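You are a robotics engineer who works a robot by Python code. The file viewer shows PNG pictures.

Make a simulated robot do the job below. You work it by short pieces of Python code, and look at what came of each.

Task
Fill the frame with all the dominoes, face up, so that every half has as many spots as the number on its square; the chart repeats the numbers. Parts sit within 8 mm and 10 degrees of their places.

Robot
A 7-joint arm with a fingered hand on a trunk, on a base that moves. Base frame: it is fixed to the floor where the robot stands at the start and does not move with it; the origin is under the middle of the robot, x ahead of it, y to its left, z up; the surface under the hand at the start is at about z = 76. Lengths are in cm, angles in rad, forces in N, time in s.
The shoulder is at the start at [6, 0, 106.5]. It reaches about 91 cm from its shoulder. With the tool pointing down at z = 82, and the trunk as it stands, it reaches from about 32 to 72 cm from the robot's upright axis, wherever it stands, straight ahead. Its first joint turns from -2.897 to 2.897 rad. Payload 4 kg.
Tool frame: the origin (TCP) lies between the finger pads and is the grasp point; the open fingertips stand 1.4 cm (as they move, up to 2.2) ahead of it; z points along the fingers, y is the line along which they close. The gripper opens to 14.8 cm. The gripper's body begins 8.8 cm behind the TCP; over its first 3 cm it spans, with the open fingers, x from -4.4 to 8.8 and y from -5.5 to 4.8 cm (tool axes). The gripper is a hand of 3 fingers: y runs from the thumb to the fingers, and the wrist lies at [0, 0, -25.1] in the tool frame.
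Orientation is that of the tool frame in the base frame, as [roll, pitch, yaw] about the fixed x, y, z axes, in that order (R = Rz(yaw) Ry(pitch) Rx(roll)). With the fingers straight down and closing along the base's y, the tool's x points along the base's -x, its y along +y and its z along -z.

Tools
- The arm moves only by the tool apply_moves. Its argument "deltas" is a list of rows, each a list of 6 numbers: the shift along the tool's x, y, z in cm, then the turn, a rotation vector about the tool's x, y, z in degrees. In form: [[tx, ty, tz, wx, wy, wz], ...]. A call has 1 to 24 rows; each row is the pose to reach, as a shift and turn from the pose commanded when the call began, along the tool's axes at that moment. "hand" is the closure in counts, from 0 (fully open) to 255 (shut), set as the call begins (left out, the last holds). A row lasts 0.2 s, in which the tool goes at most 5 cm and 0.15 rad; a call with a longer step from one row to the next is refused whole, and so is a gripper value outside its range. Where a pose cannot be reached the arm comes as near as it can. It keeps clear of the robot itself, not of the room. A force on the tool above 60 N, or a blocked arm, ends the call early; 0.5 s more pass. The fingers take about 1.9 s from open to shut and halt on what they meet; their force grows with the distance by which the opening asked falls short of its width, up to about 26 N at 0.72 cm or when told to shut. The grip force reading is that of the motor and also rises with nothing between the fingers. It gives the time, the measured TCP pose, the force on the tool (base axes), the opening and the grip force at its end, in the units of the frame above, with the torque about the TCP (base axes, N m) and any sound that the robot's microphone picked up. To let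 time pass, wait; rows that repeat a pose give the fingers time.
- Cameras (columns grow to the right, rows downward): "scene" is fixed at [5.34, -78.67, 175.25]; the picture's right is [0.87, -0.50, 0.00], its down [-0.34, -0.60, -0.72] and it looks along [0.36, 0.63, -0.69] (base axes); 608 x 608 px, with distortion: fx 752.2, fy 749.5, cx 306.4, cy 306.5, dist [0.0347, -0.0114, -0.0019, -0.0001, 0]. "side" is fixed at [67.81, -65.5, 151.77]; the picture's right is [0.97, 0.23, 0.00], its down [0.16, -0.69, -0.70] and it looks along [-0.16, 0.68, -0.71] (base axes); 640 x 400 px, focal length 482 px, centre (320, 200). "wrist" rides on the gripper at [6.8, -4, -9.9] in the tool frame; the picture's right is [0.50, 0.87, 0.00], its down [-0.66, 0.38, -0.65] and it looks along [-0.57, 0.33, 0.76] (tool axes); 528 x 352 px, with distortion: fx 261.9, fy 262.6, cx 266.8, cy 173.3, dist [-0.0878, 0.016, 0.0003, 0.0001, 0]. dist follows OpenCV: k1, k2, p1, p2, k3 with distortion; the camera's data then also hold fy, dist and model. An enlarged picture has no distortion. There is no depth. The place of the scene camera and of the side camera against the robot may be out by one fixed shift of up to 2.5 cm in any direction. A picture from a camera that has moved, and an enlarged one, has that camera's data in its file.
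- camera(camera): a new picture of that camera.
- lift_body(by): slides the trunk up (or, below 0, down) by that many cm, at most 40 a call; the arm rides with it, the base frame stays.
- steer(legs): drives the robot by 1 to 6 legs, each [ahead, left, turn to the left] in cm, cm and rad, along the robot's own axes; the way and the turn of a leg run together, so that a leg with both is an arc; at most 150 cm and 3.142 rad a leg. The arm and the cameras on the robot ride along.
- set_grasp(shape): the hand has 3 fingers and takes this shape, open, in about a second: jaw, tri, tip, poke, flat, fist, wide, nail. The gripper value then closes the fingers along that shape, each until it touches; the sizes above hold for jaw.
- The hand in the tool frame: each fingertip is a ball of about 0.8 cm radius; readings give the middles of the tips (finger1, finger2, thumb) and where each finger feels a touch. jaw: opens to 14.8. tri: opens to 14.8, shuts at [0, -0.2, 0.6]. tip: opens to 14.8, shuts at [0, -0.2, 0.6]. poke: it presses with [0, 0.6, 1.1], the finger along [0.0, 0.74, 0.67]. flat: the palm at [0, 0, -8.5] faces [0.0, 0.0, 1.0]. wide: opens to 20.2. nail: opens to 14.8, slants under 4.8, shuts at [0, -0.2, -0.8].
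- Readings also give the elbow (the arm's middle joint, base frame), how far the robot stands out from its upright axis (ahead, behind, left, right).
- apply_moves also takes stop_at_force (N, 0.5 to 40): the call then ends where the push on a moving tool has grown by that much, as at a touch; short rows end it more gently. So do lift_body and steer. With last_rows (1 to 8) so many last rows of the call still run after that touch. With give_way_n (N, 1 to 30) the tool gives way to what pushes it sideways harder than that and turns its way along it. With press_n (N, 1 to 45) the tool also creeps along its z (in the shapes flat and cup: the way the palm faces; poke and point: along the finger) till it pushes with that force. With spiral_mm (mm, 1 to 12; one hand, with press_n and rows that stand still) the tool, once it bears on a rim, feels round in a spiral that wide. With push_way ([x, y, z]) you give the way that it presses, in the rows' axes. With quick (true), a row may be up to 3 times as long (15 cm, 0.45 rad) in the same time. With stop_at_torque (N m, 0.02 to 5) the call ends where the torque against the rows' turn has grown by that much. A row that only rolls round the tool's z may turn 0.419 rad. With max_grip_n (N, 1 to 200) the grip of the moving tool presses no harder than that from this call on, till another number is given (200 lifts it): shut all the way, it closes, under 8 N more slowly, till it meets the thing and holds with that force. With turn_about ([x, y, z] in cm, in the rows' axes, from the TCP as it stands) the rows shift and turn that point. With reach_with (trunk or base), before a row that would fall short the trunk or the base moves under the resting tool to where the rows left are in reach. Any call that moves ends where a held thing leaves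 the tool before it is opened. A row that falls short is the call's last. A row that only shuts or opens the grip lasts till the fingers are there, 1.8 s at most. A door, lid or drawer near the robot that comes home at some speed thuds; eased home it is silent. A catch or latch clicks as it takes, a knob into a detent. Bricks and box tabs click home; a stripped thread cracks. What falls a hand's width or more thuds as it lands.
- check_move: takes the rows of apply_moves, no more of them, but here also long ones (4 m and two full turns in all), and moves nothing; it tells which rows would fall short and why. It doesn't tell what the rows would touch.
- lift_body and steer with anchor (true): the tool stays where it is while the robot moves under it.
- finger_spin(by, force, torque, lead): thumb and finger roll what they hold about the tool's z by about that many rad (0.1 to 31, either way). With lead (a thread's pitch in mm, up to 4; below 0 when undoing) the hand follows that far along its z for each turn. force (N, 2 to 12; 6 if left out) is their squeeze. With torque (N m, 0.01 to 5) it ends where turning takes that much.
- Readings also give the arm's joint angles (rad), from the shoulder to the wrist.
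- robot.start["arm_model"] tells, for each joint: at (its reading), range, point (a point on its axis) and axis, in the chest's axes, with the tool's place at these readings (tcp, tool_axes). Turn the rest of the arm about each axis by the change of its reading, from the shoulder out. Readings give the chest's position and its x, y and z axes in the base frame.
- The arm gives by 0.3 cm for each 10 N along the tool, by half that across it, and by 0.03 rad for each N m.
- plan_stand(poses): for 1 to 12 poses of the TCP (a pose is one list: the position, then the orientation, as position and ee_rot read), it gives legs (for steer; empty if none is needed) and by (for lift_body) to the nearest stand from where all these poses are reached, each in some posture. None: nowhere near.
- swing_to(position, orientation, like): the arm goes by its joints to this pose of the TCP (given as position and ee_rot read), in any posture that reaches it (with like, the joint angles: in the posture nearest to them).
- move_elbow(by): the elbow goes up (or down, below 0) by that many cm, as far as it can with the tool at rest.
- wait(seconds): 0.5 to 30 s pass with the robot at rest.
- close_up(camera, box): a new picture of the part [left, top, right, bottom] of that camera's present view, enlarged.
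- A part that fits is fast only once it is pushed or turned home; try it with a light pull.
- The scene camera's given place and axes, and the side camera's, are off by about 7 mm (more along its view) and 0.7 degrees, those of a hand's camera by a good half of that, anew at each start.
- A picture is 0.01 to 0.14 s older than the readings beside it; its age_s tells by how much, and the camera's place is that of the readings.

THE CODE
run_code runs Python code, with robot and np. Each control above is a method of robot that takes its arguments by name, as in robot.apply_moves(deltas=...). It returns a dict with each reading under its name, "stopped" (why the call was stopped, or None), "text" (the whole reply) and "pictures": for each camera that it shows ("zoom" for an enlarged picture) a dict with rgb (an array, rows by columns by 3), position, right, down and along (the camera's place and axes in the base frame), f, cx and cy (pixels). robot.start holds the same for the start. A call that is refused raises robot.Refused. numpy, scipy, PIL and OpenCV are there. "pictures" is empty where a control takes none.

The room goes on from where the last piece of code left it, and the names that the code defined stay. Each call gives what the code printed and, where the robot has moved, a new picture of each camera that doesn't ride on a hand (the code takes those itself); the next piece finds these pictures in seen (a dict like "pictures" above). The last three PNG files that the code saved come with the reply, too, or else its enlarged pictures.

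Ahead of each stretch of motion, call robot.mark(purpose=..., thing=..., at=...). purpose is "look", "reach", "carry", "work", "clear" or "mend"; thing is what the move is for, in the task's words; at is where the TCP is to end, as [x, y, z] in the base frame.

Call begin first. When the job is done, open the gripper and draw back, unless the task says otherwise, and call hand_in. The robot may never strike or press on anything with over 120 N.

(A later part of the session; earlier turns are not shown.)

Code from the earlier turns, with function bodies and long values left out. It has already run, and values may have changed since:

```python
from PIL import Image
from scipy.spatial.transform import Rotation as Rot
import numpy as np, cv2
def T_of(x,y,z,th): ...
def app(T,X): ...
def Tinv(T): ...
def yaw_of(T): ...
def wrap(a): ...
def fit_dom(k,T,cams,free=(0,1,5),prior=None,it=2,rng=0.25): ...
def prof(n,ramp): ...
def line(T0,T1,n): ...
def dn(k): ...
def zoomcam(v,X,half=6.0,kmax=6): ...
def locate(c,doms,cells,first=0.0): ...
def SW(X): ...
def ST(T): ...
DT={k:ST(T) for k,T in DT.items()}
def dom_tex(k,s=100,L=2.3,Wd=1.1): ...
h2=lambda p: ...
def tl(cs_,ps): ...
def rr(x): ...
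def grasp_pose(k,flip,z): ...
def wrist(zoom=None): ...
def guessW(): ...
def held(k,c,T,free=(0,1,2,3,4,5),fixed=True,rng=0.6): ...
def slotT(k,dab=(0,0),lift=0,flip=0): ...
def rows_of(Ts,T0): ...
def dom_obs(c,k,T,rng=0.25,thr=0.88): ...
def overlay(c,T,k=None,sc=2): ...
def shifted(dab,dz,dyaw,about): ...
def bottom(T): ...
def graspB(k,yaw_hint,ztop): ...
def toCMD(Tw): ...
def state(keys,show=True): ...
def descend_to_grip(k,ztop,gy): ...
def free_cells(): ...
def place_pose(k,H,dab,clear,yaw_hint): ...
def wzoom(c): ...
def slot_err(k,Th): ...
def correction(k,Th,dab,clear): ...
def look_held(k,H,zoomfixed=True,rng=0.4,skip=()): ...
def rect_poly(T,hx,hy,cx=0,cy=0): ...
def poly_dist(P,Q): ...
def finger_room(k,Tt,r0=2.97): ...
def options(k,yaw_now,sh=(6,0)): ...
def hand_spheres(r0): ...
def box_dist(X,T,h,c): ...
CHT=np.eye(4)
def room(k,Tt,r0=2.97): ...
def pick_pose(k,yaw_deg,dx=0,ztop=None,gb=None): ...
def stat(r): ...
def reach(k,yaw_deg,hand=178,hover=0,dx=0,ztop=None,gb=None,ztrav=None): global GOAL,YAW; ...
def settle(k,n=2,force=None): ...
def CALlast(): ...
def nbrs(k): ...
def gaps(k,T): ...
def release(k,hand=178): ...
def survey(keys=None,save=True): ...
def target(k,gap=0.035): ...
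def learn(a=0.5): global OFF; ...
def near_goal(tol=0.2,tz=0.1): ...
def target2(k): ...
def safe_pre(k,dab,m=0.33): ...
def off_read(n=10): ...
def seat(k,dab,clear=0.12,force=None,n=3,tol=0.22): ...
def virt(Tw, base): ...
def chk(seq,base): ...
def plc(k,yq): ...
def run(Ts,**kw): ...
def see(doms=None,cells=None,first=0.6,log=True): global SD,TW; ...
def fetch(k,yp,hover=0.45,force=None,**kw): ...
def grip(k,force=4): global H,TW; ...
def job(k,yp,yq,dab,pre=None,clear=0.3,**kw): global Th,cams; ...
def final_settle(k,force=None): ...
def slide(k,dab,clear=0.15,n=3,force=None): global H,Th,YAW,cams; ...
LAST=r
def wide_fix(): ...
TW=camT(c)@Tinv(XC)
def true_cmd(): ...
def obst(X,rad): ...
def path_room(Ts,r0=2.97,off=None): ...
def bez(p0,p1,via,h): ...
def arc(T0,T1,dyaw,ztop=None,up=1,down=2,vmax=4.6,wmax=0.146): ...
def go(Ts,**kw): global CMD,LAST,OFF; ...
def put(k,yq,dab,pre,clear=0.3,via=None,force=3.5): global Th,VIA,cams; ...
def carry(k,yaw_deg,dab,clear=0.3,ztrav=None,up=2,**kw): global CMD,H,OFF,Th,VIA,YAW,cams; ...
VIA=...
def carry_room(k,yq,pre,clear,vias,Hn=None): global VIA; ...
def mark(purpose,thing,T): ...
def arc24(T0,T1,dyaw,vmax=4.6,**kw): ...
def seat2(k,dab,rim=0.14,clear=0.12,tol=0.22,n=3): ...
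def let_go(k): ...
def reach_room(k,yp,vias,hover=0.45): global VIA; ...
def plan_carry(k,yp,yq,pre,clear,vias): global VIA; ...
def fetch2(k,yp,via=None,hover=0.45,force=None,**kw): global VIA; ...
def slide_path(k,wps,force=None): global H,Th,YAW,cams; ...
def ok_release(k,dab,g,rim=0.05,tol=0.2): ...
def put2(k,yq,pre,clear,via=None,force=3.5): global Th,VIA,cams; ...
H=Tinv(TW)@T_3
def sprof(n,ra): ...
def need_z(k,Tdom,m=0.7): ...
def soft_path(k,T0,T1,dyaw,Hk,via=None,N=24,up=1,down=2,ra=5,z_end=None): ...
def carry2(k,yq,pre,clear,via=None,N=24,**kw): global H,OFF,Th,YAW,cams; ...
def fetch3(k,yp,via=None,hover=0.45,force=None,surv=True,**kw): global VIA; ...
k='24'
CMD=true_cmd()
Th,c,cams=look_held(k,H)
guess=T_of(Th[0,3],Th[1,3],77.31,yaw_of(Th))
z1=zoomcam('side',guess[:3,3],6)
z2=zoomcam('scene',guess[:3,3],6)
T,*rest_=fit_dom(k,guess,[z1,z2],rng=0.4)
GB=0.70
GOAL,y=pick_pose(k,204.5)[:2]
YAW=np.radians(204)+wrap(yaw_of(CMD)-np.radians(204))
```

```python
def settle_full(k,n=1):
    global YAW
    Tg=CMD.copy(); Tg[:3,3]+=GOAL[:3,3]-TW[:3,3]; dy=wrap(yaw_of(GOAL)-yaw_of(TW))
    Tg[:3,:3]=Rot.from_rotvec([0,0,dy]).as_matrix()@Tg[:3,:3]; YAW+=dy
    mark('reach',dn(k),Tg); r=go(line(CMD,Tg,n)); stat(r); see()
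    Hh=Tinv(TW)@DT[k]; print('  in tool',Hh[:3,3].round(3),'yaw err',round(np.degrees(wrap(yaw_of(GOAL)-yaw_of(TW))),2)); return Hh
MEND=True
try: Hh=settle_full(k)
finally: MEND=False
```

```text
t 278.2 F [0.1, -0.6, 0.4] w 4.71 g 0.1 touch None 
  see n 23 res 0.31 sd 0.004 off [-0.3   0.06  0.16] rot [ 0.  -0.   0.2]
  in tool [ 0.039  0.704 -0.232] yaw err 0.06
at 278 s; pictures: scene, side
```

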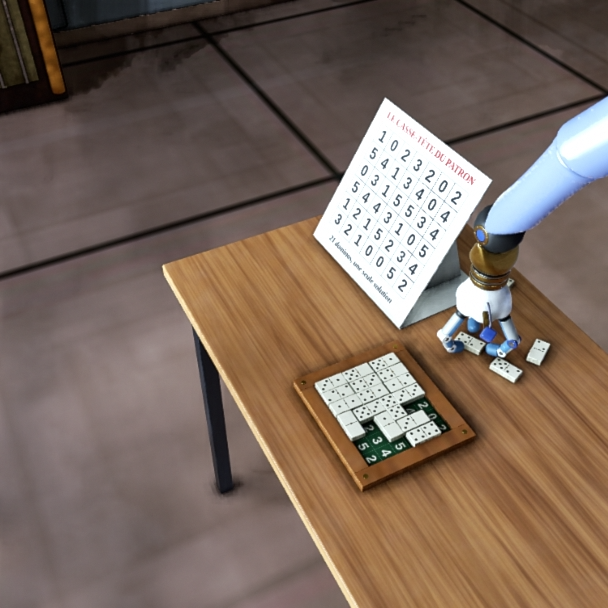

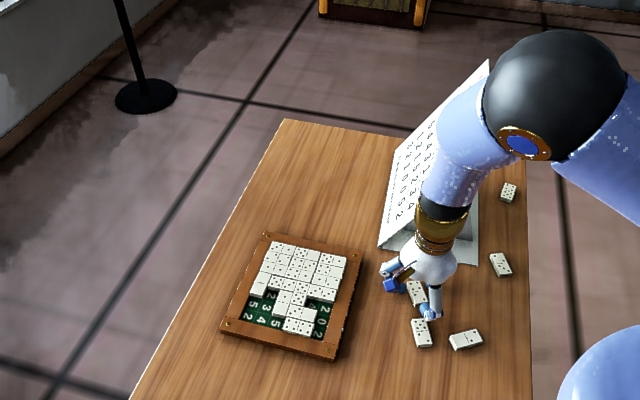

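```python
MEND=True
try: mark('mend',dn(k),CMD); Th,cams=grip(k,3.7)
finally: MEND=False
if H[2,3]>-0.283 or not LAST.get('touch') or None in LAST['touch']: print('CHECK grip')
else: carry2(k,267.6,(2.85,-0.25),0.45,N=20,up=2,ra=4)
```

```text
t 279.9 F [0.3, -0.2, -0.1] w 2.71 g 3.5 touch [[1.24, 1.13, -0.03], [-1.13, 1.11, -0.04], [0.35, -1.67, -0.12]] 
  see n 14 res 0.34 sd 0.014 off [-0.29  0.09  0.15] rot [-0.  -0.1  0.2]
held 24 [5, 4, 5] 1.62 W [ 73.332 -14.443  77.366] yaw 114.8 tilt [-0.49 -0.86] | in tool [-0.021  0.681 -0.296] 89.55
  path: step 1.29 0.083 short 0.0 room 3.46 z [0.2 0.7 1.  1.  1.  1.  1.  1.3 1.6 1.9 2.2 2.5 2.8 2.8 2.8 2.8 2.8 2.8
 2.5 2.1]
  t 284.3 F [0.8, -0.3, -0.1] w 2.74 g 3.5 touch [[1.22, 1.07, -0.04], [-1.21, 1.1, -0.1], [-0.44, -1.73, -0.18]] 
  see n 69 res 0.46 sd 0.008 off [-0.21 -0.01  0.13] rot [-0.1 -0.   0.2]
held 24 [5, 4, 4] 1.35 W [ 59.68  -22.251  79.441] yaw 176.53 tilt [ 0.88 -0.1 ] | in tool [-0.031  0.697 -0.297] 90.77
  slot d [ 2.857 -0.245] ang -1.06 bottom z [0.962 0.964 0.89  0.888] tips clear 0.550
  gaps {'rimF': -2.798, '03': 0.335, '33': 0.319}
at 284 s; pictures: scene, side, 971_zoom.png, 972_zoom.png, 973_zoom.png
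```

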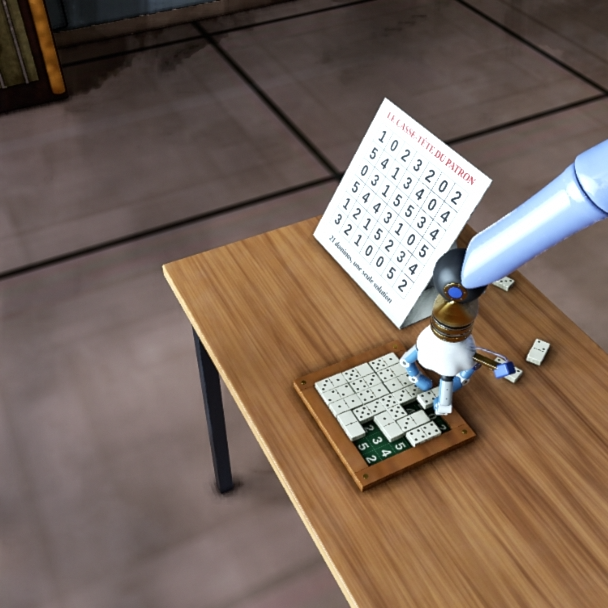

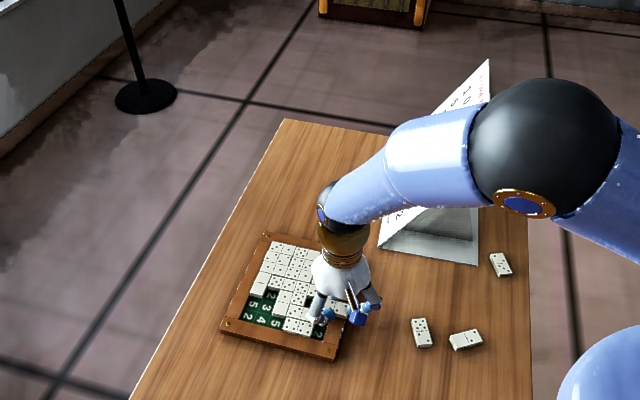

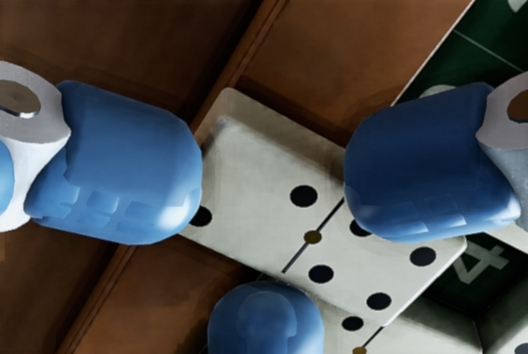

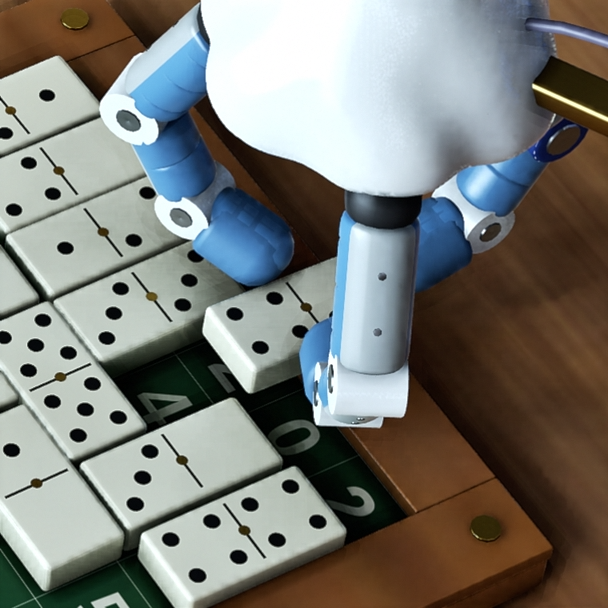

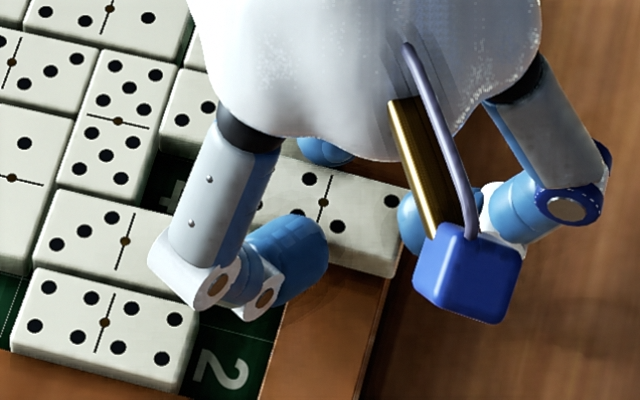

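```python
learn()
g=slide_path(k,[((2.8,-0.05),0.30,2),((2.72,0.21),0.30,2)]); learn(0.3)
```

```text
t 285.5 F [0.6, 0.6, -0.4] w 2.74 g 3.4 touch [[1.16, 1.06, -0.12], [-1.21, 1.09, -0.04], [0.26, -1.71, -0.25]] 
  see n 52 res 0.53 sd 0.008 off [-0.27 -0.01  0.17] rot [-0.1 -0.1 -0.1]
held 24 [5, 4, 3] 1.31 W [ 59.487 -21.822  79.231] yaw 178.29 tilt [ 0.73 -0.51] | in tool [ 0.001  0.712 -0.29 ] 89.84
  slot d [2.649 0.182] ang 0.71 bottom z [0.737 0.758 0.695 0.675] tips clear 0.347
  gaps {'rimF': -2.582, '03': 0.166, '33': -0.037}
at 286 s; pictures: scene, side, 977_zoom.png, 978_zoom.png, 979_zoom.png
```

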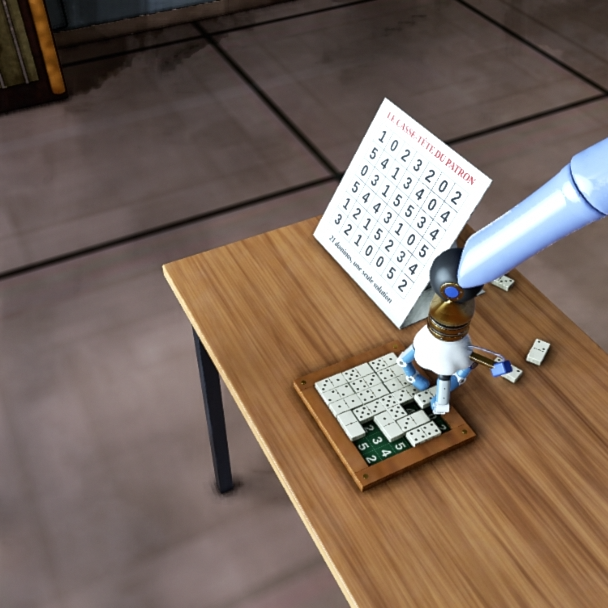

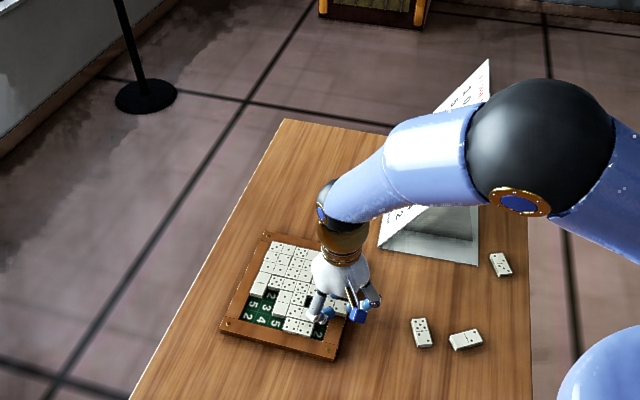

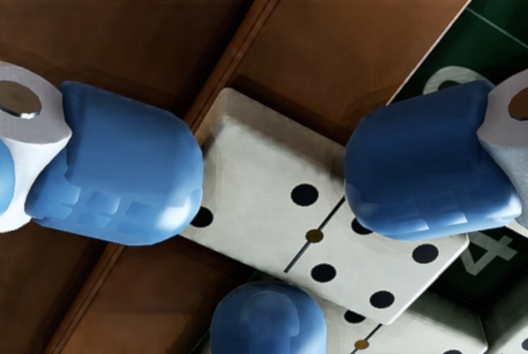

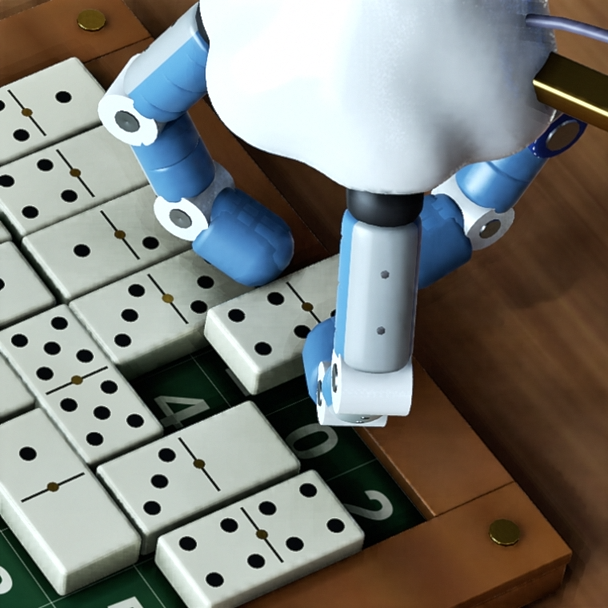

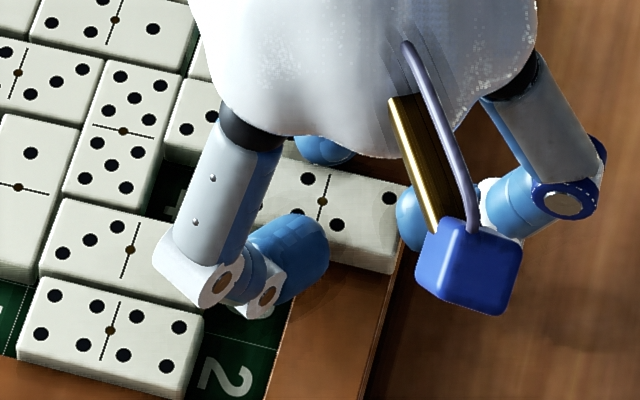

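```python
dab=np.array([-0.04,0.13])
g=slide_path(k,[((2.3,0.17),0.32,1),((0.3,0.15),0.32,4),((-0.03,0.14),0.30,1),(dab,0.14,1)]); learn(0.3)
if ok_release(k,dab,g,tol=0.14): let_go(k)
else: print('CHECK')
```

```text
t 287.4 F [0.6, 0.5, -0.2] w 2.74 g 3.7 touch [[1.26, 1.22, -0.08], [-1.22, 1.09, -0.08], [0.25, -1.71, -0.18]] 
  see n 67 res 0.47 sd 0.005 off [-0.29 -0.    0.2 ] rot [-0.  -0.1  0.1]
held 24 [5, 4, 3] 1.38 W [ 56.784 -21.756  79.052] yaw 177.79 tilt [ 0.84 -0.42] | in tool [-0.001  0.711 -0.29 ] 89.82
  slot d [-0.057  0.133] ang 0.21 bottom z [0.565 0.581 0.509 0.493] tips clear 0.168
  gaps {'rimF': 0.134, '55': -0.027, '03': 0.137, '33': -0.046}
  t 288.5 F [0.0, 0.1, -0.3] w 4.67 g 0.0 touch None 
  see n 66 res 0.46 sd 0.005 off [-0.3  -0.    0.17] rot [-0.  -0.1  0.1]
  released 24 [9, 6, 8] 0.73 bottom z [ 0.     0.001 -0.003 -0.004]
  d [0.046 0.159] ang 0.41 {'rimF': 0.026, '55': 0.081, '03': 0.154, '33': -0.063}
at 289 s; pictures: scene, side, a.png
```

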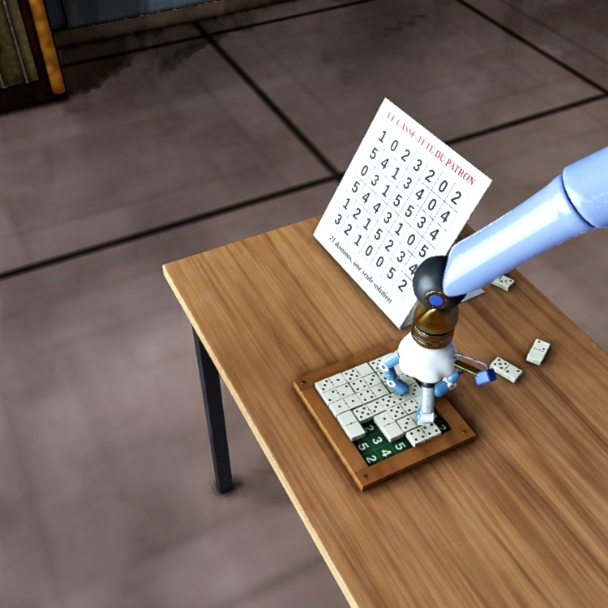

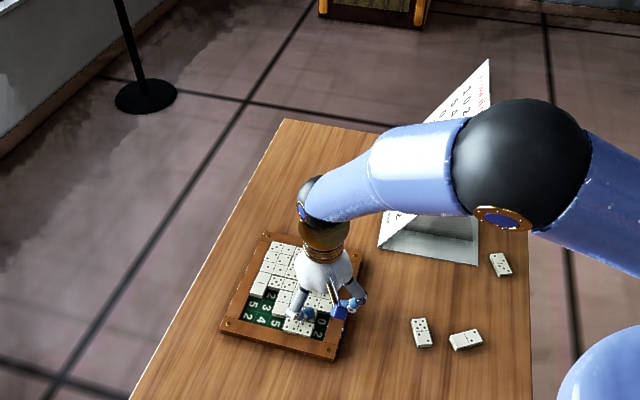

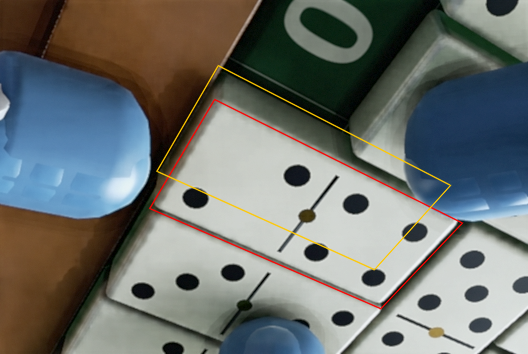

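```python
k='02'; ZTOP=-0.25
print(room(k,pick_pose(k,299.2)[0]))
o=reach_room(k,299.2,[None,(70,-25)]); print(o)
def fetch4(k,yp,via=None,hover=0.45,surv=True,**kw):
    global VIA
    VIA=via
    try: c=reach(k,yp,hover=hover,**kw)
    finally: VIA=None
    learn(0.3)
    if SD.max()>0.05: raise RuntimeError('poor fix')
    if surv: survey()
    Hh=settle_full(k,2)
    if abs(Hh[0,3])>0.16 or abs(Hh[1,3]-GB)>0.16 or not(-0.285<Hh[2,3]<-0.228): Hh=settle_full(k,1)
fetch4(k,299.2,via=next(v for v,n,m in o if m>=1.8))
for d in [(0.62,0.0),(0,0),(-0.07,0.12)]:
    print(d,gaps(k,slotT(k,np.array(d,float))))
```

```text
[(0.58, 'own'), (2.82, '25'), (10.87, '23')]
[(None, 11, 9.87), ((70, -25), 11, 10.7)]
02 room [(0.58, 'own'), (2.82, '25'), (10.87, '23')]
  t 290.9 F [-0.3, -0.2, 0.9] w 4.67 g 0.1 touch None 
  see n [14, 5] res 0.4 sd 0.01 off [-0.35  0.02  0.14] rot [ 0.2  0.1 -0.2]
  err to grip pose [ 0.07 -0.07  0.45] joints [0.654, 0.794, 0.07, 2.416, 0.641, -0.086, -1.714]
  survey 13(0.03,0.01,0.0) 22(-0.07,0.07,-0.2) 11(0.05,0.13,-0.1) 00(0.08,0.16,-1.0) 34(-0.02,0.01,0.2) 14(-0.11,0.09,0.2) 35(0.14,-0.06,0.9) 55(0.04,0.08,0.5) 01(0.15,-0.09,1.1) 03(0.18,0.07,0.2) 44(0.39,-0.04,0.0) 12(-0.04,0.03,0.3) 05(-0.07,-0.03,0.9) 04(0.05,-0.04,0.3) 15(0.01,-0.05,1.4) 33(-0.08,0.09,0.6) 24(0.05,0.16,0.4)
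  t 291.5 F [-0.2, -0.3, -0.6] w 4.67 g 0.0 touch None 
  see n [14, 5] res 0.32 sd 0.009 off [-0.27  0.09  0.1 ] rot [0.1 0.  0.1]
  in tool [ 0.02   0.808 -0.289] yaw err -0.3
  t 292.1 F [0.5, -0.3, 0.1] w 4.67 g 0.1 touch None 
  see n [14, 5] res 0.39 sd 0.009 off [-0.28  0.03  0.09] rot [ 0.1  0.  -0.1]
  in tool [-0.045  0.664 -0.261] yaw err 0.21
(0.62, 0.0) {'rimR': 0.081, 'rimF': -0.58, '03': 0.553, '44': 0.348, '24': 0.287}
(0, 0) {'rimR': 0.081, 'rimF': 0.04, '03': -0.067, '44': -0.272, '24': 0.282}
(-0.07, 0.12) {'rimR': 0.201, 'rimF': 0.11, '03': -0.137, '44': -0.342, '24': 0.161}
at 292 s; pictures: scene, side, 1003_zoom.png, 1006_zoom.png, 1009_zoom.png
```

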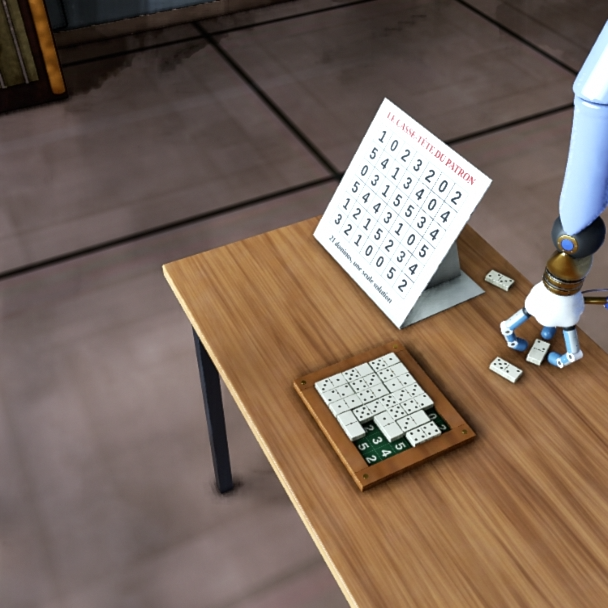

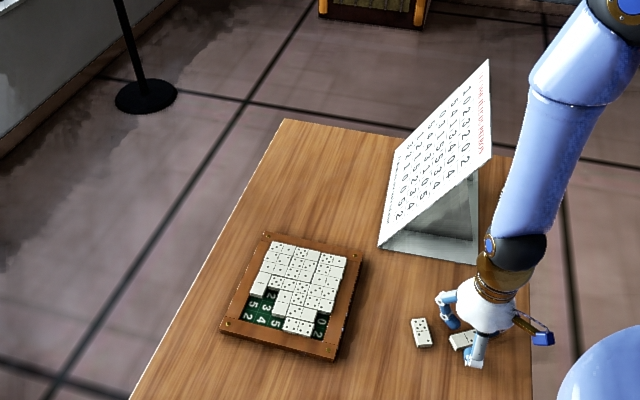

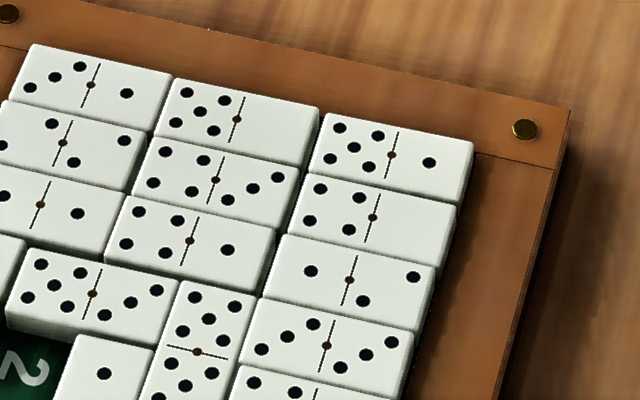

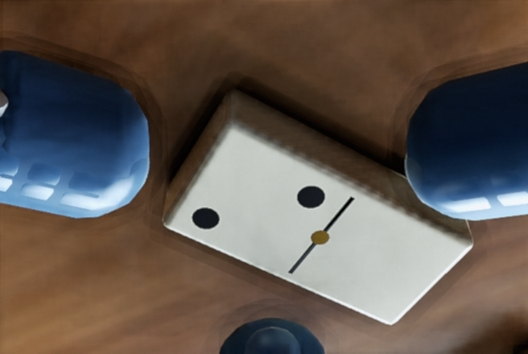

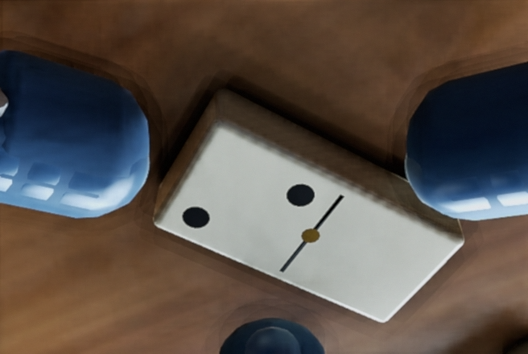

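```python
def preview(k,yq,pre,clear,via=None,**kw):
    Hn=Tinv(TW)@DT[k]; y0=np.radians(yq); Tq=place_pose(k,Hn,np.array(pre,float),clear,y0); y=y0+wrap(yaw_of(Tq)-y0)
    return soft_path(k,CMD,toCMD(Tq),y-YAW,Hn,via,**kw)
Ts=preview(k,177.6,(0.62,0.0),0.45)
print([tuple(T[:2,3].round(1)) for T in Ts[:10]])
rows=rows_of(Ts,CMD); print(robot.check_move(deltas=rows)['text'][:200])
```

```text
path: step 1.57 0.121 short 0.0 room 10.11 z [0.2 0.7 0.9 1.2 1.5 1.5 1.5 1.5 1.5 1.5 1.5 1.5 1.5 1.8 2.1 2.4 2.7 2.7
 2.7 2.7 2.7 2.7 2.3 1.9]
[(np.float64(83.0), np.float64(-21.6)), (np.float64(82.9), np.float64(-21.6)), (np.float64(82.6), np.float64(-21.6)), (np.float64(81.8), np.float64(-21.8)), (np.float64(80.6), np.float64(-22.0)), (np.float64(79.2), np.float64(-22.3)), (np.float64(77.7), np.float64(-22.6)), (np.float64(76.1), np.float64(-22.9)), (np.float64(74.6), np.float64(-23.2)), (np.float64(73.1), np.float64(-23.5))]
every row is in reach
fingertips at the last pose, as now bent (base frame): [[56.2, -24.7, 79.8], [61.4, -24.9, 79.7], [58.6, -29.4, 79.7]]
at 292 s; pictures: scene, side
```

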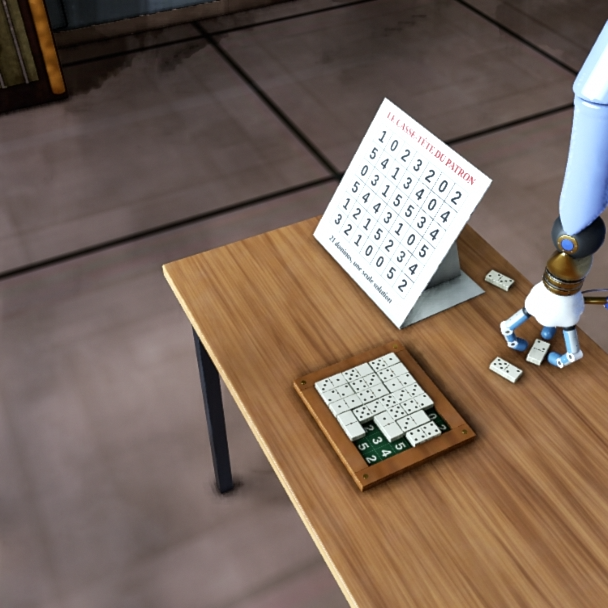

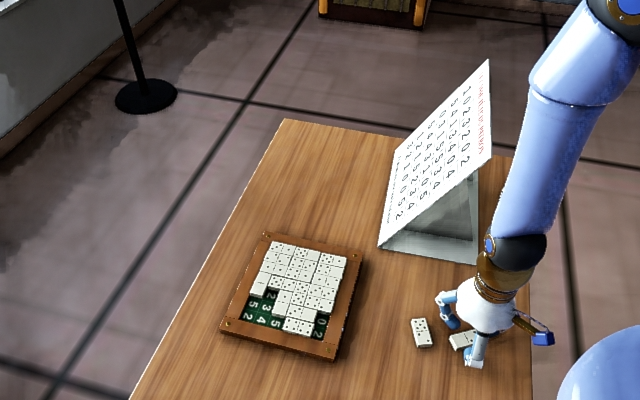

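```python
_need_z=need_z
def need_z(k,Tdom,m=0.7):
    z=_need_z(k,Tdom,m); return z+0.2 if z>77.2 else z
Th,cams=grip(k,3.7)
if H[2,3]>-0.283 or not LAST.get('touch') or None in LAST['touch']: print('CHECK grip')
else: carry2(k,177.6,(0.62,0.0),0.45)
```

```text
t 294.0 F [0.0, 0.9, 0.2] w 2.7 g 4.1 touch [[1.13, 1.1, -0.06], [-1.19, 1.06, 0.0], [0.23, -1.68, -0.12]] 
  see n [9] res 0.23 sd 0.03 off [-0.31  0.03  0.15] rot [ 0.1  0.  -0.1]
held 02 [2, 3, 1] 3.26 W [ 82.109 -21.766  77.335] yaw 29.77 tilt [-0.32 -1.34] | in tool [-0.056  0.616 -0.286] -90.84
  path: step 1.57 0.122 short 0.0 room 10.08 z [0.2 0.7 1.1 1.4 1.7 1.7 1.7 1.7 1.7 1.7 1.7 1.7 1.7 2.  2.3 2.6 2.9 2.9
 2.9 2.9 2.9 2.9 2.4 1.9]
  t 299.2 F [-0.4, 0.2, -0.1] w 2.68 g 3.5 touch [[1.18, 1.16, 0.02], [-1.26, 1.14, -0.1], [0.54, -1.74, -0.18]] 
  see n 55 res 0.37 sd 0.004 off [-0.32  0.12  0.07] rot [-0.2  0.   0.3]
held 02 [3, 3, 1] 1.0 W [ 58.422 -25.506  79.256] yaw -91.2 tilt [ 1.68 -1.41] | in tool [ 0.005  0.668 -0.274] -91.73
  slot d [0.48  0.195] ang 1.22 bottom z [0.649 0.721 0.836 0.764] tips clear 0.390
  gaps {'rimR': 0.252, 'rimF': -0.49, '03': 0.371, '44': 0.215, '24': 0.088}
at 299 s; pictures: scene, side, 1023_zoom.png, 1024_zoom.png, 1025_zoom.png
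```

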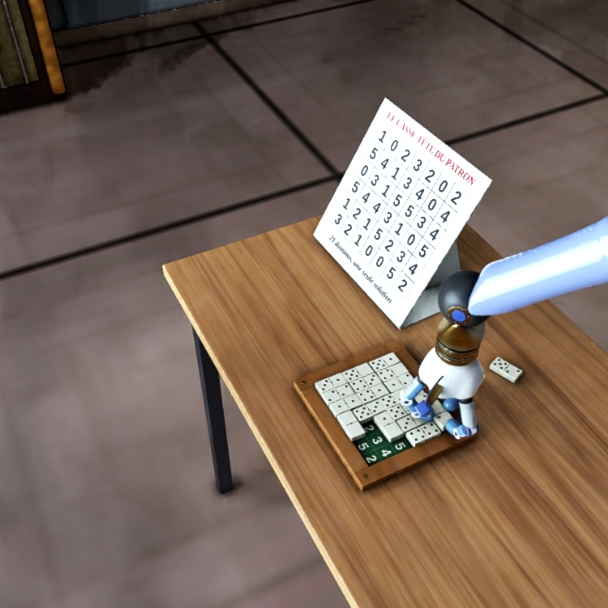

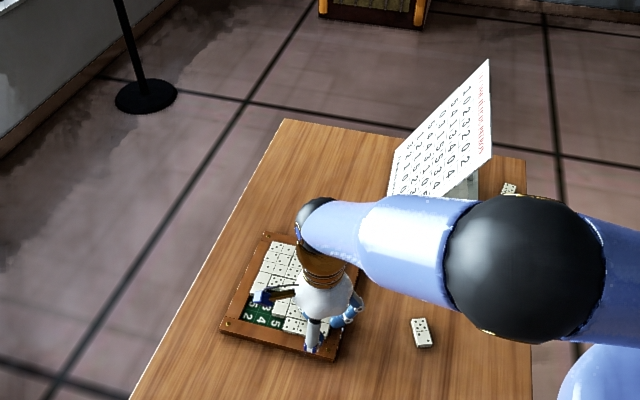

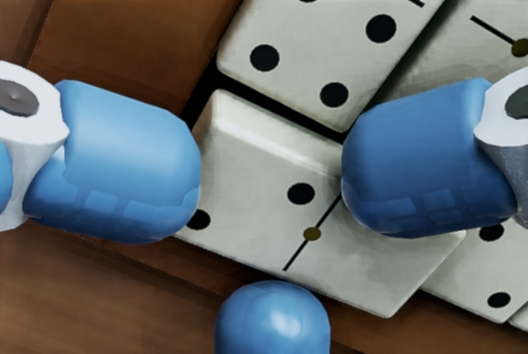

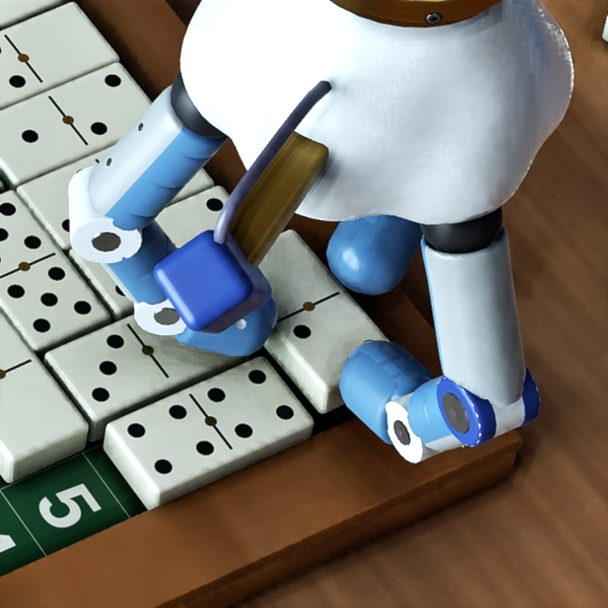

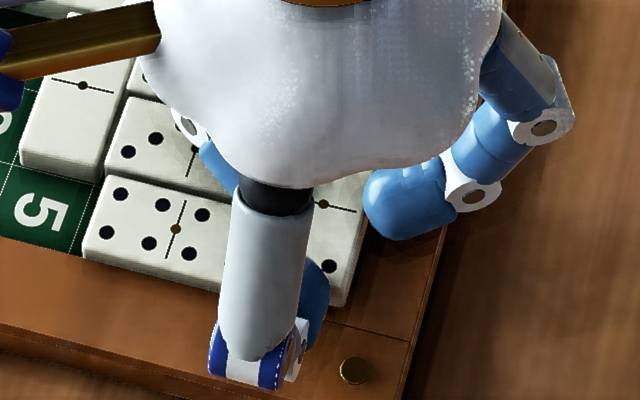

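```python
learn(); dab=np.array([-0.10,0.12])
g=slide_path(k,[((0.25,0.13),0.36,1),((-0.08,0.12),0.32,3),(dab,0.15,1)]); learn(0.3)
if ok_release(k,dab,g,rim=0.06,tol=0.14): let_go(k)
else: print('CHECK')
```

```text
t 300.7 F [-1.0, -0.4, -0.3] w 2.7 g 3.7 touch [[1.17, 1.11, -0.11], [-1.14, 1.19, 0.0], None] 
  see n 40 res 0.48 sd 0.007 off [-0.24  0.1   0.15] rot [-0.2 -0.   0.1]
held 02 [3, 3, 2] 0.81 W [ 57.947 -25.56   79.07 ] yaw -93.26 tilt [ 2.47 -1.83] | in tool [-0.021  0.684 -0.258] -91.15
  slot d [-0.008  0.128] ang -0.84 bottom z [0.433 0.541 0.682 0.574] tips clear 0.221
  gaps {'rimR': 0.195, 'rimF': 0.015, '03': -0.074, '44': -0.314, '24': 0.138}
CHECK
at 301 s; pictures: scene, side, 1029_zoom.png, 1030_zoom.png, 1031_zoom.png
```

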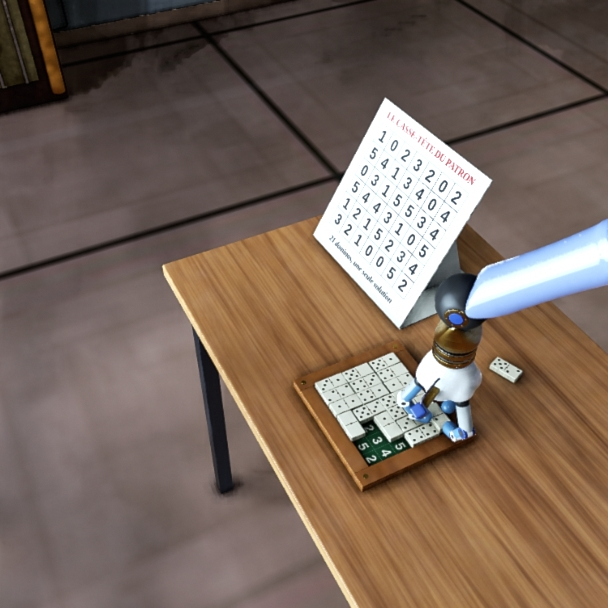

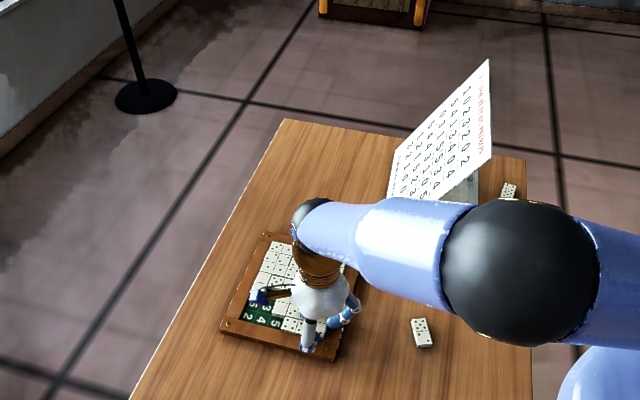

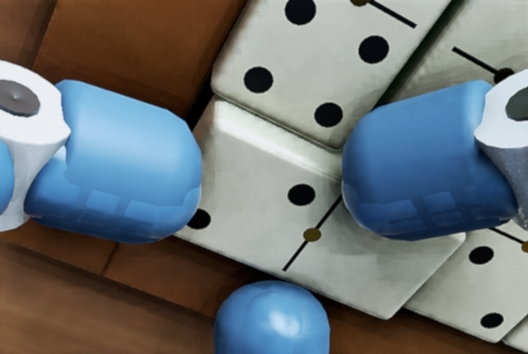

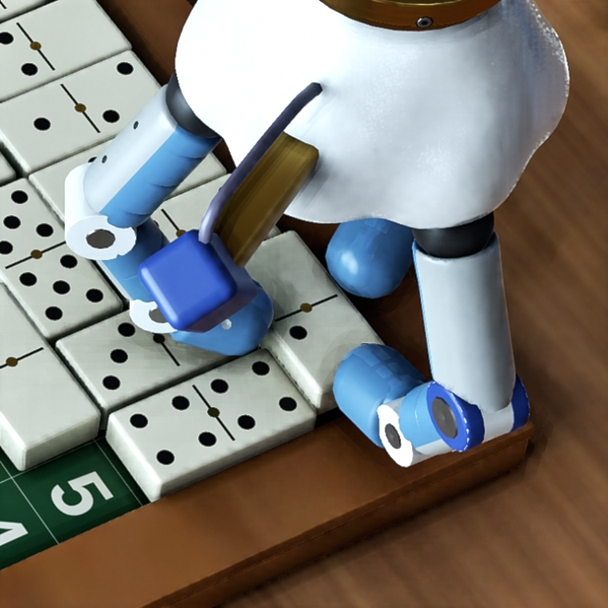

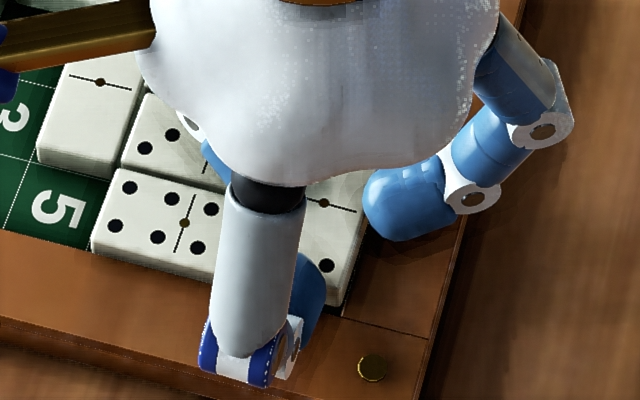

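```python
dab=np.array([-0.12,0.12])
g=slide_path(k,[(dab,0.16,2)]); learn(0.3)
if ok_release(k,dab,g,rim=0.05,tol=0.14): let_go(k)
else: print('CHECK')
```

```text
t 301.5 F [-0.5, -0.2, -0.6] w 2.64 g 3.9 touch [[1.17, 1.09, 0.02], [-1.18, 1.1, 0.03], [0.22, -1.7, -0.14]] 
  see n 39 res 0.43 sd 0.007 off [-0.2   0.05  0.13] rot [-0.2 -0.   0. ]
held 02 [3, 2, 2] 0.88 W [ 57.9   -25.655  78.993] yaw -93.14 tilt [ 2.17 -1.53] | in tool [-0.048  0.647 -0.252] -90.49
  slot d [-0.044  0.026] ang -0.72 bottom z [0.373 0.468 0.586 0.491] tips clear 0.148
  gaps {'rimR': 0.094, 'rimF': 0.055, '03': -0.11, '44': -0.346, '24': 0.243}
  t 302.7 F [-0.4, -0.1, 0.6] w 4.59 g 0.0 touch None 
  see n 30 res 0.53 sd 0.01 off [-0.21  0.02  0.12] rot [-0.2 -0.   0. ]
  released 02 [5, 5, 3] 1.06 bottom z [-0.012 -0.006  0.    -0.005]
  d [0.    0.013] ang -0.19 {'rimR': 0.091, 'rimF': 0.032, '03': -0.067, '44': -0.28, '24': 0.264}
at 303 s; pictures: scene, side, a.png
```

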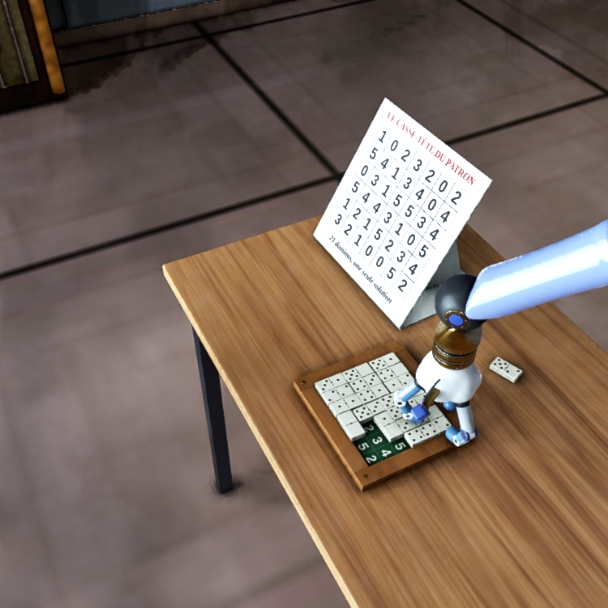

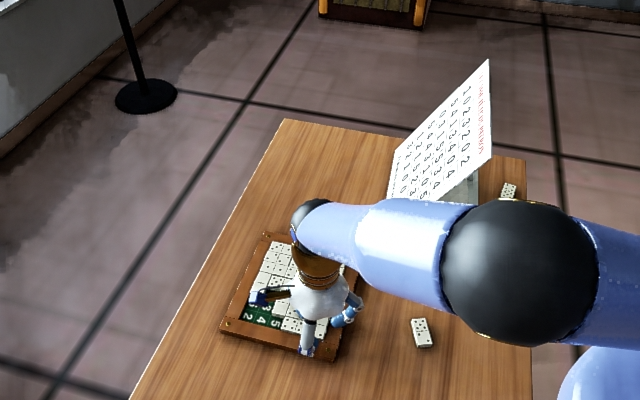

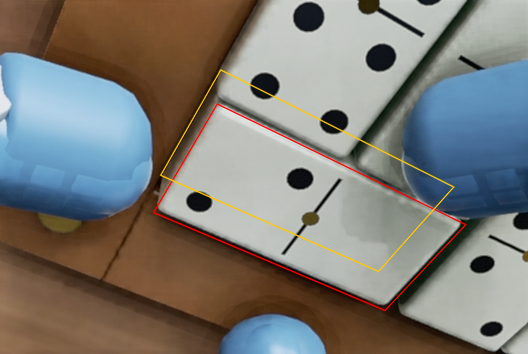

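```python
k='23'
Tp,y1=pick_pose(k,200.1)[:2]; print(Tp[:3,3].round(1),room(k,Tp),round(path_room([toCMD(Tp)]),2))
print(reach_room(k,200.1,[None,(80,-20),(84,-20),(86,-18),(88,-18),(88,-22),(90,-20)]))
Hn=Tinv(Tp)@DT[k]
for d in [(0,0),(0,-0.6),(-0.3,-2.9),(-0.1,-2.9)]: print(d,gaps(k,slotT(k,np.array(d,float))))
Tq=place_pose(k,Hn,np.array([-0.3,-2.9]),0.35,np.radians(177.6))
for via in [None,(84,-20),(86,-18),(88,-18),(88,-22),[(88,-16),(75,-18)]]:
    print(via,end=''); _=soft_path(k,toCMD(Tp),toCMD(Tq),np.radians(177.6)-y1,Hn,via)
```

```text
[88.4 -5.2 77.1] [(0.58, 'own'), (8.44, 'chart'), (13.17, '45')] 0.95
[(None, 14, -0.07), ((80, -20), 14, 1.37), ((84, -20), 14, 1.37), ((86, -18), 14, 1.37), ((88, -18), 14, 1.37), ((88, -22), 14, 1.37), ((90, -20), 14, 1.37)]
(0, 0) {'00': 0.009, '35': 0.021, '01': 0.181}
(0, -0.6) {'00': 0.02, '35': 0.621, '01': 0.19}
(-0.3, -2.9) {'rimR': -0.338, '00': 0.719, '01': 0.534}
(-0.1, -2.9) {'rimR': -0.338, '00': 0.719, '01': 0.334}
None  path: step 2.89 0.022 short 0.0 room -1.99 z [0.2 0.7 0.9 0.9 0.9 0.9 1.2 1.5 1.8 2.1 2.4 2.7 3.  3.  3.  3.  3.  3.
 3.  3.  3.  3.  2.4 1.9]
(84, -20)  path: step 3.01 0.022 short 0.0 room 1.18 z [0.2 0.7 0.9 0.9 0.9 0.9 1.2 1.5 1.8 1.8 2.1 2.4 2.7 3.  3.  3.  3.  3.
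 3.  3.  3.  3.  2.4 1.9]
(86, -18)  path: step 3.0 0.022 short 0.0 room 1.18 z [0.2 0.7 0.9 0.9 0.9 0.9 1.2 1.5 1.8 1.8 2.1 2.4 2.7 3.  3.  3.  3.  3.
 3.  3.  3.  3.  2.4 1.9]
(88, -18)  path: step 3.03 0.022 short 0.0 room 1.18 z [0.2 0.7 0.9 0.9 0.9 0.9 1.2 1.5 1.8 1.8 2.1 2.4 2.7 3.  3.  3.  3.  3.
 3.  3.  3.  3.  2.4 1.9]
(88, -22)  path: step 3.11 0.022 short 0.0 room 1.18 z [0.2 0.7 0.9 0.9 0.9 0.9 1.2 1.5 1.8 1.8 2.1 2.4 2.7 3.  3.  3.  3.  3.
 3.  3.  3.  3.  2.4 1.9]
[(88, -16), (75, -18)]  path: step 3.03 0.022 short 0.0 room 1.18 z [0.2 0.7 0.9 0.9 0.9 0.9 1.2 1.5 1.8 1.8 2.1 2.4 2.7 3.  3.  3.  3.  3.
 3.  3.  3.  3.  2.4 1.9]
at 303 s; pictures: none, as the robot has not moved
```

```python
def parts_room(T,r0=2.97):
    S=hand_spheres(r0); S=np.vstack([S,[[0,0,-16,4.2],[0,0,-20,4.2],[0,0,-25.1,4.8]]]); X=app(T,S[:,:3]); out={}
    d={'face':box_dist(X,CHT,[15.3,15.3,0.4],[0,14.5,0.4]),'plate':box_dist(X,T_of(74.5,9.5,76.5,0),[9.7,15.2,0.2],[0,0,-0.2])}
    for y in(0.7,18.8):
        Tb=np.eye(4); Tb[:3,:3]=Rot.from_rotvec([0,np.radians(-16.3),0]).as_matrix(); Tb[:3,3]=83.1,y,76.4
        d['prop%g'%y]=box_dist(X,Tb,[3,0.4,11],[-3,0,11])
    for q,v in d.items():
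        i=(v-S[:,3]).argmin(); out[q]=(round(float(v[i]-S[i,3]),2),S[i].round(1).tolist())
    return out
print(parts_room(Tp))
T45=pick_pose('45',166.5)[0]; print(T45[:3,3].round(1),parts_room(T45))
z1=zoomcam('side',np.array([86,0,80]),14); z2=zoomcam('scene',np.array([86,0,80]),14)
Image.fromarray(z1['rgb']).save('a.png'); Image.fromarray(z2['rgb']).save('b.png')
```

```text
{'face': (3.02, [0.0, 0.0, -25.1, 4.8]), 'plate': (0.95, [3.0, 1.7, -1.0, 0.8]), 'prop0.7': (3.35, [5.7, 3.3, -4.5, 1.0]), 'prop18.8': (19.4, [0.0, 0.0, -11.0, 5.6])}
[90.1 15.2 77.1] {'face': (4.69, [0.0, 0.0, -25.1, 4.8]), 'plate': (2.37, [4.3, 2.5, -1.7, 0.8]), 'prop0.7': (9.2, [0.0, -6.6, -4.5, 1.0]), 'prop18.8': (2.6, [5.7, 3.3, -4.5, 1.0])}
at 303 s; pictures: a.png, b.png
```

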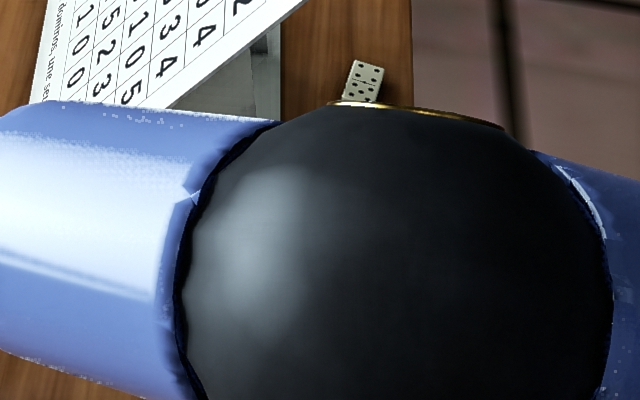

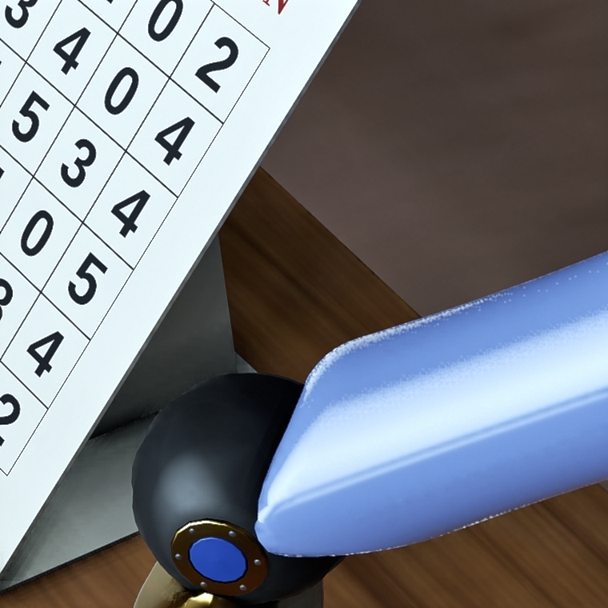

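```python
def obst(X,rad):
    d=[box_dist(X,CHT,[15.3,15.3,0.4],[0,14.5,0.4]),box_dist(X,T_of(74.5,9.5,76.5,0),[9.7,15.2,0.2],[0,0,-0.2])+2.0]
    for y in(0.7,18.8):
        Tb=np.eye(4); Tb[:3,:3]=Rot.from_rotvec([0,np.radians(-16.3),0]).as_matrix(); Tb[:3,3]=83.1,y,76.4
        d.append(box_dist(X,Tb,[3,0.4,11],[-3,0,11]))
    return float((np.min(d,0)-rad).min())
MINROOM=2.3
print(reach_room(k,200.1,[None,(80,-20),(84,-20),(86,-18),(88,-18),(88,-22)]))
for via in [(84,-20),(86,-18),(88,-18),(88,-22),(90,-22)]:
    print(via,end=''); _=soft_path(k,toCMD(Tp),toCMD(Tq),np.radians(177.6)-y1,Hn,via)
```

```text
[(None, 14, -0.07), ((80, -20), 14, 1.97), ((84, -20), 14, 2.64), ((86, -18), 14, 2.82), ((88, -18), 14, 3.01), ((88, -22), 14, 3.01)]
(84, -20)  path: step 3.01 0.022 short 0.0 room 1.82 z [0.2 0.7 0.9 0.9 0.9 0.9 1.2 1.5 1.8 1.8 2.1 2.4 2.7 3.  3.  3.  3.  3.
 3.  3.  3.  3.  2.4 1.9]
(86, -18)  path: step 3.0 0.022 short 0.0 room 1.95 z [0.2 0.7 0.9 0.9 0.9 0.9 1.2 1.5 1.8 1.8 2.1 2.4 2.7 3.  3.  3.  3.  3.
 3.  3.  3.  3.  2.4 1.9]
(88, -18)  path: step 3.03 0.022 short 0.0 room 2.43 z [0.2 0.7 0.9 0.9 0.9 0.9 1.2 1.5 1.8 1.8 2.1 2.4 2.7 3.  3.  3.  3.  3.
 3.  3.  3.  3.  2.4 1.9]
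(88, -22)  path: step 3.11 0.022 short 0.0 room 2.86 z [0.2 0.7 0.9 0.9 0.9 0.9 1.2 1.5 1.8 1.8 2.1 2.4 2.7 3.  3.  3.  3.  3.
 3.  3.  3.  3.  2.4 1.9]
(90, -22)  path: step 3.14 0.022 short 0.0 room 3.01 z [0.2 0.7 0.9 0.9 0.9 0.9 1.2 1.5 1.8 1.8 1.8 2.1 2.4 2.7 3.  3.  3.  3.
 3.  3.  3.  3.  2.4 1.9]
at 303 s; pictures: none, as the robot has not moved
```

```python
fetch4(k,200.1,via=(88,-19))
for d in [(0,0),(0,-0.6),(-0.3,-2.9),(-0.1,-2.9),(0.08,0.1)]: print(d,gaps(k,slotT(k,np.array(d,float))))
```

```text
23 room [(0.58, 'own'), (8.44, 'chart'), (13.17, '45')]
  t 305.7 F [-0.3, 0.2, 0.6] w 4.59 g 0.1 touch None 
  see n [16, 8] res 0.35 sd 0.006 off [-0.24  0.08  0.14] rot [-0.   0.1  0.1]
  err to grip pose [ 0.03 -0.01  0.46] joints [0.457, 1.021, -0.695, 2.159, 1.442, 0.585, -1.03]
  survey 13(0.03,0.01,-0.0) 22(-0.07,0.07,-0.2) 11(0.05,0.13,-0.1) 00(0.08,0.16,-1.2) 34(-0.02,0.01,0.2) 14(-0.11,0.09,0.1) 35(0.14,-0.06,0.9) 55(0.04,0.08,0.5) 01(0.15,-0.09,1.1) 03(0.12,0.06,-0.3) 44(0.09,-0.01,-0.8) 12(-0.04,0.03,0.3) 05(-0.07,-0.03,0.9) 04(0.05,-0.05,0.3) 15(0.01,-0.05,1.4) 33(-0.08,0.09,0.6) 24(0.05,0.16,0.4) 02(0.00,0.01,-0.3)
  t 306.5 F [-0.3, 0.4, -0.1] w 4.59 g 0.1 touch None 
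  see n 15 res 0.53 sd 0.025 off [-0.31  0.05  0.12] rot [0.1 0.5 0.2]
  in tool [-0.073  0.712 -0.26 ] yaw err -0.07
(0, 0) {'00': 0.008, '35': 0.023, '01': 0.184}
(0, -0.6) {'00': 0.02, '35': 0.623, '01': 0.193}
(-0.3, -2.9) {'rimR': -0.338, '00': 0.715, '01': 0.535}
(-0.1, -2.9) {'rimR': -0.338, '00': 0.715, '01': 0.335}
(0.08, 0.1) {'00': 0.086, '35': -0.077, '01': 0.104}
at 307 s; pictures: scene, side, 1055_zoom.png, 1056_zoom.png, 1057_zoom.png
```

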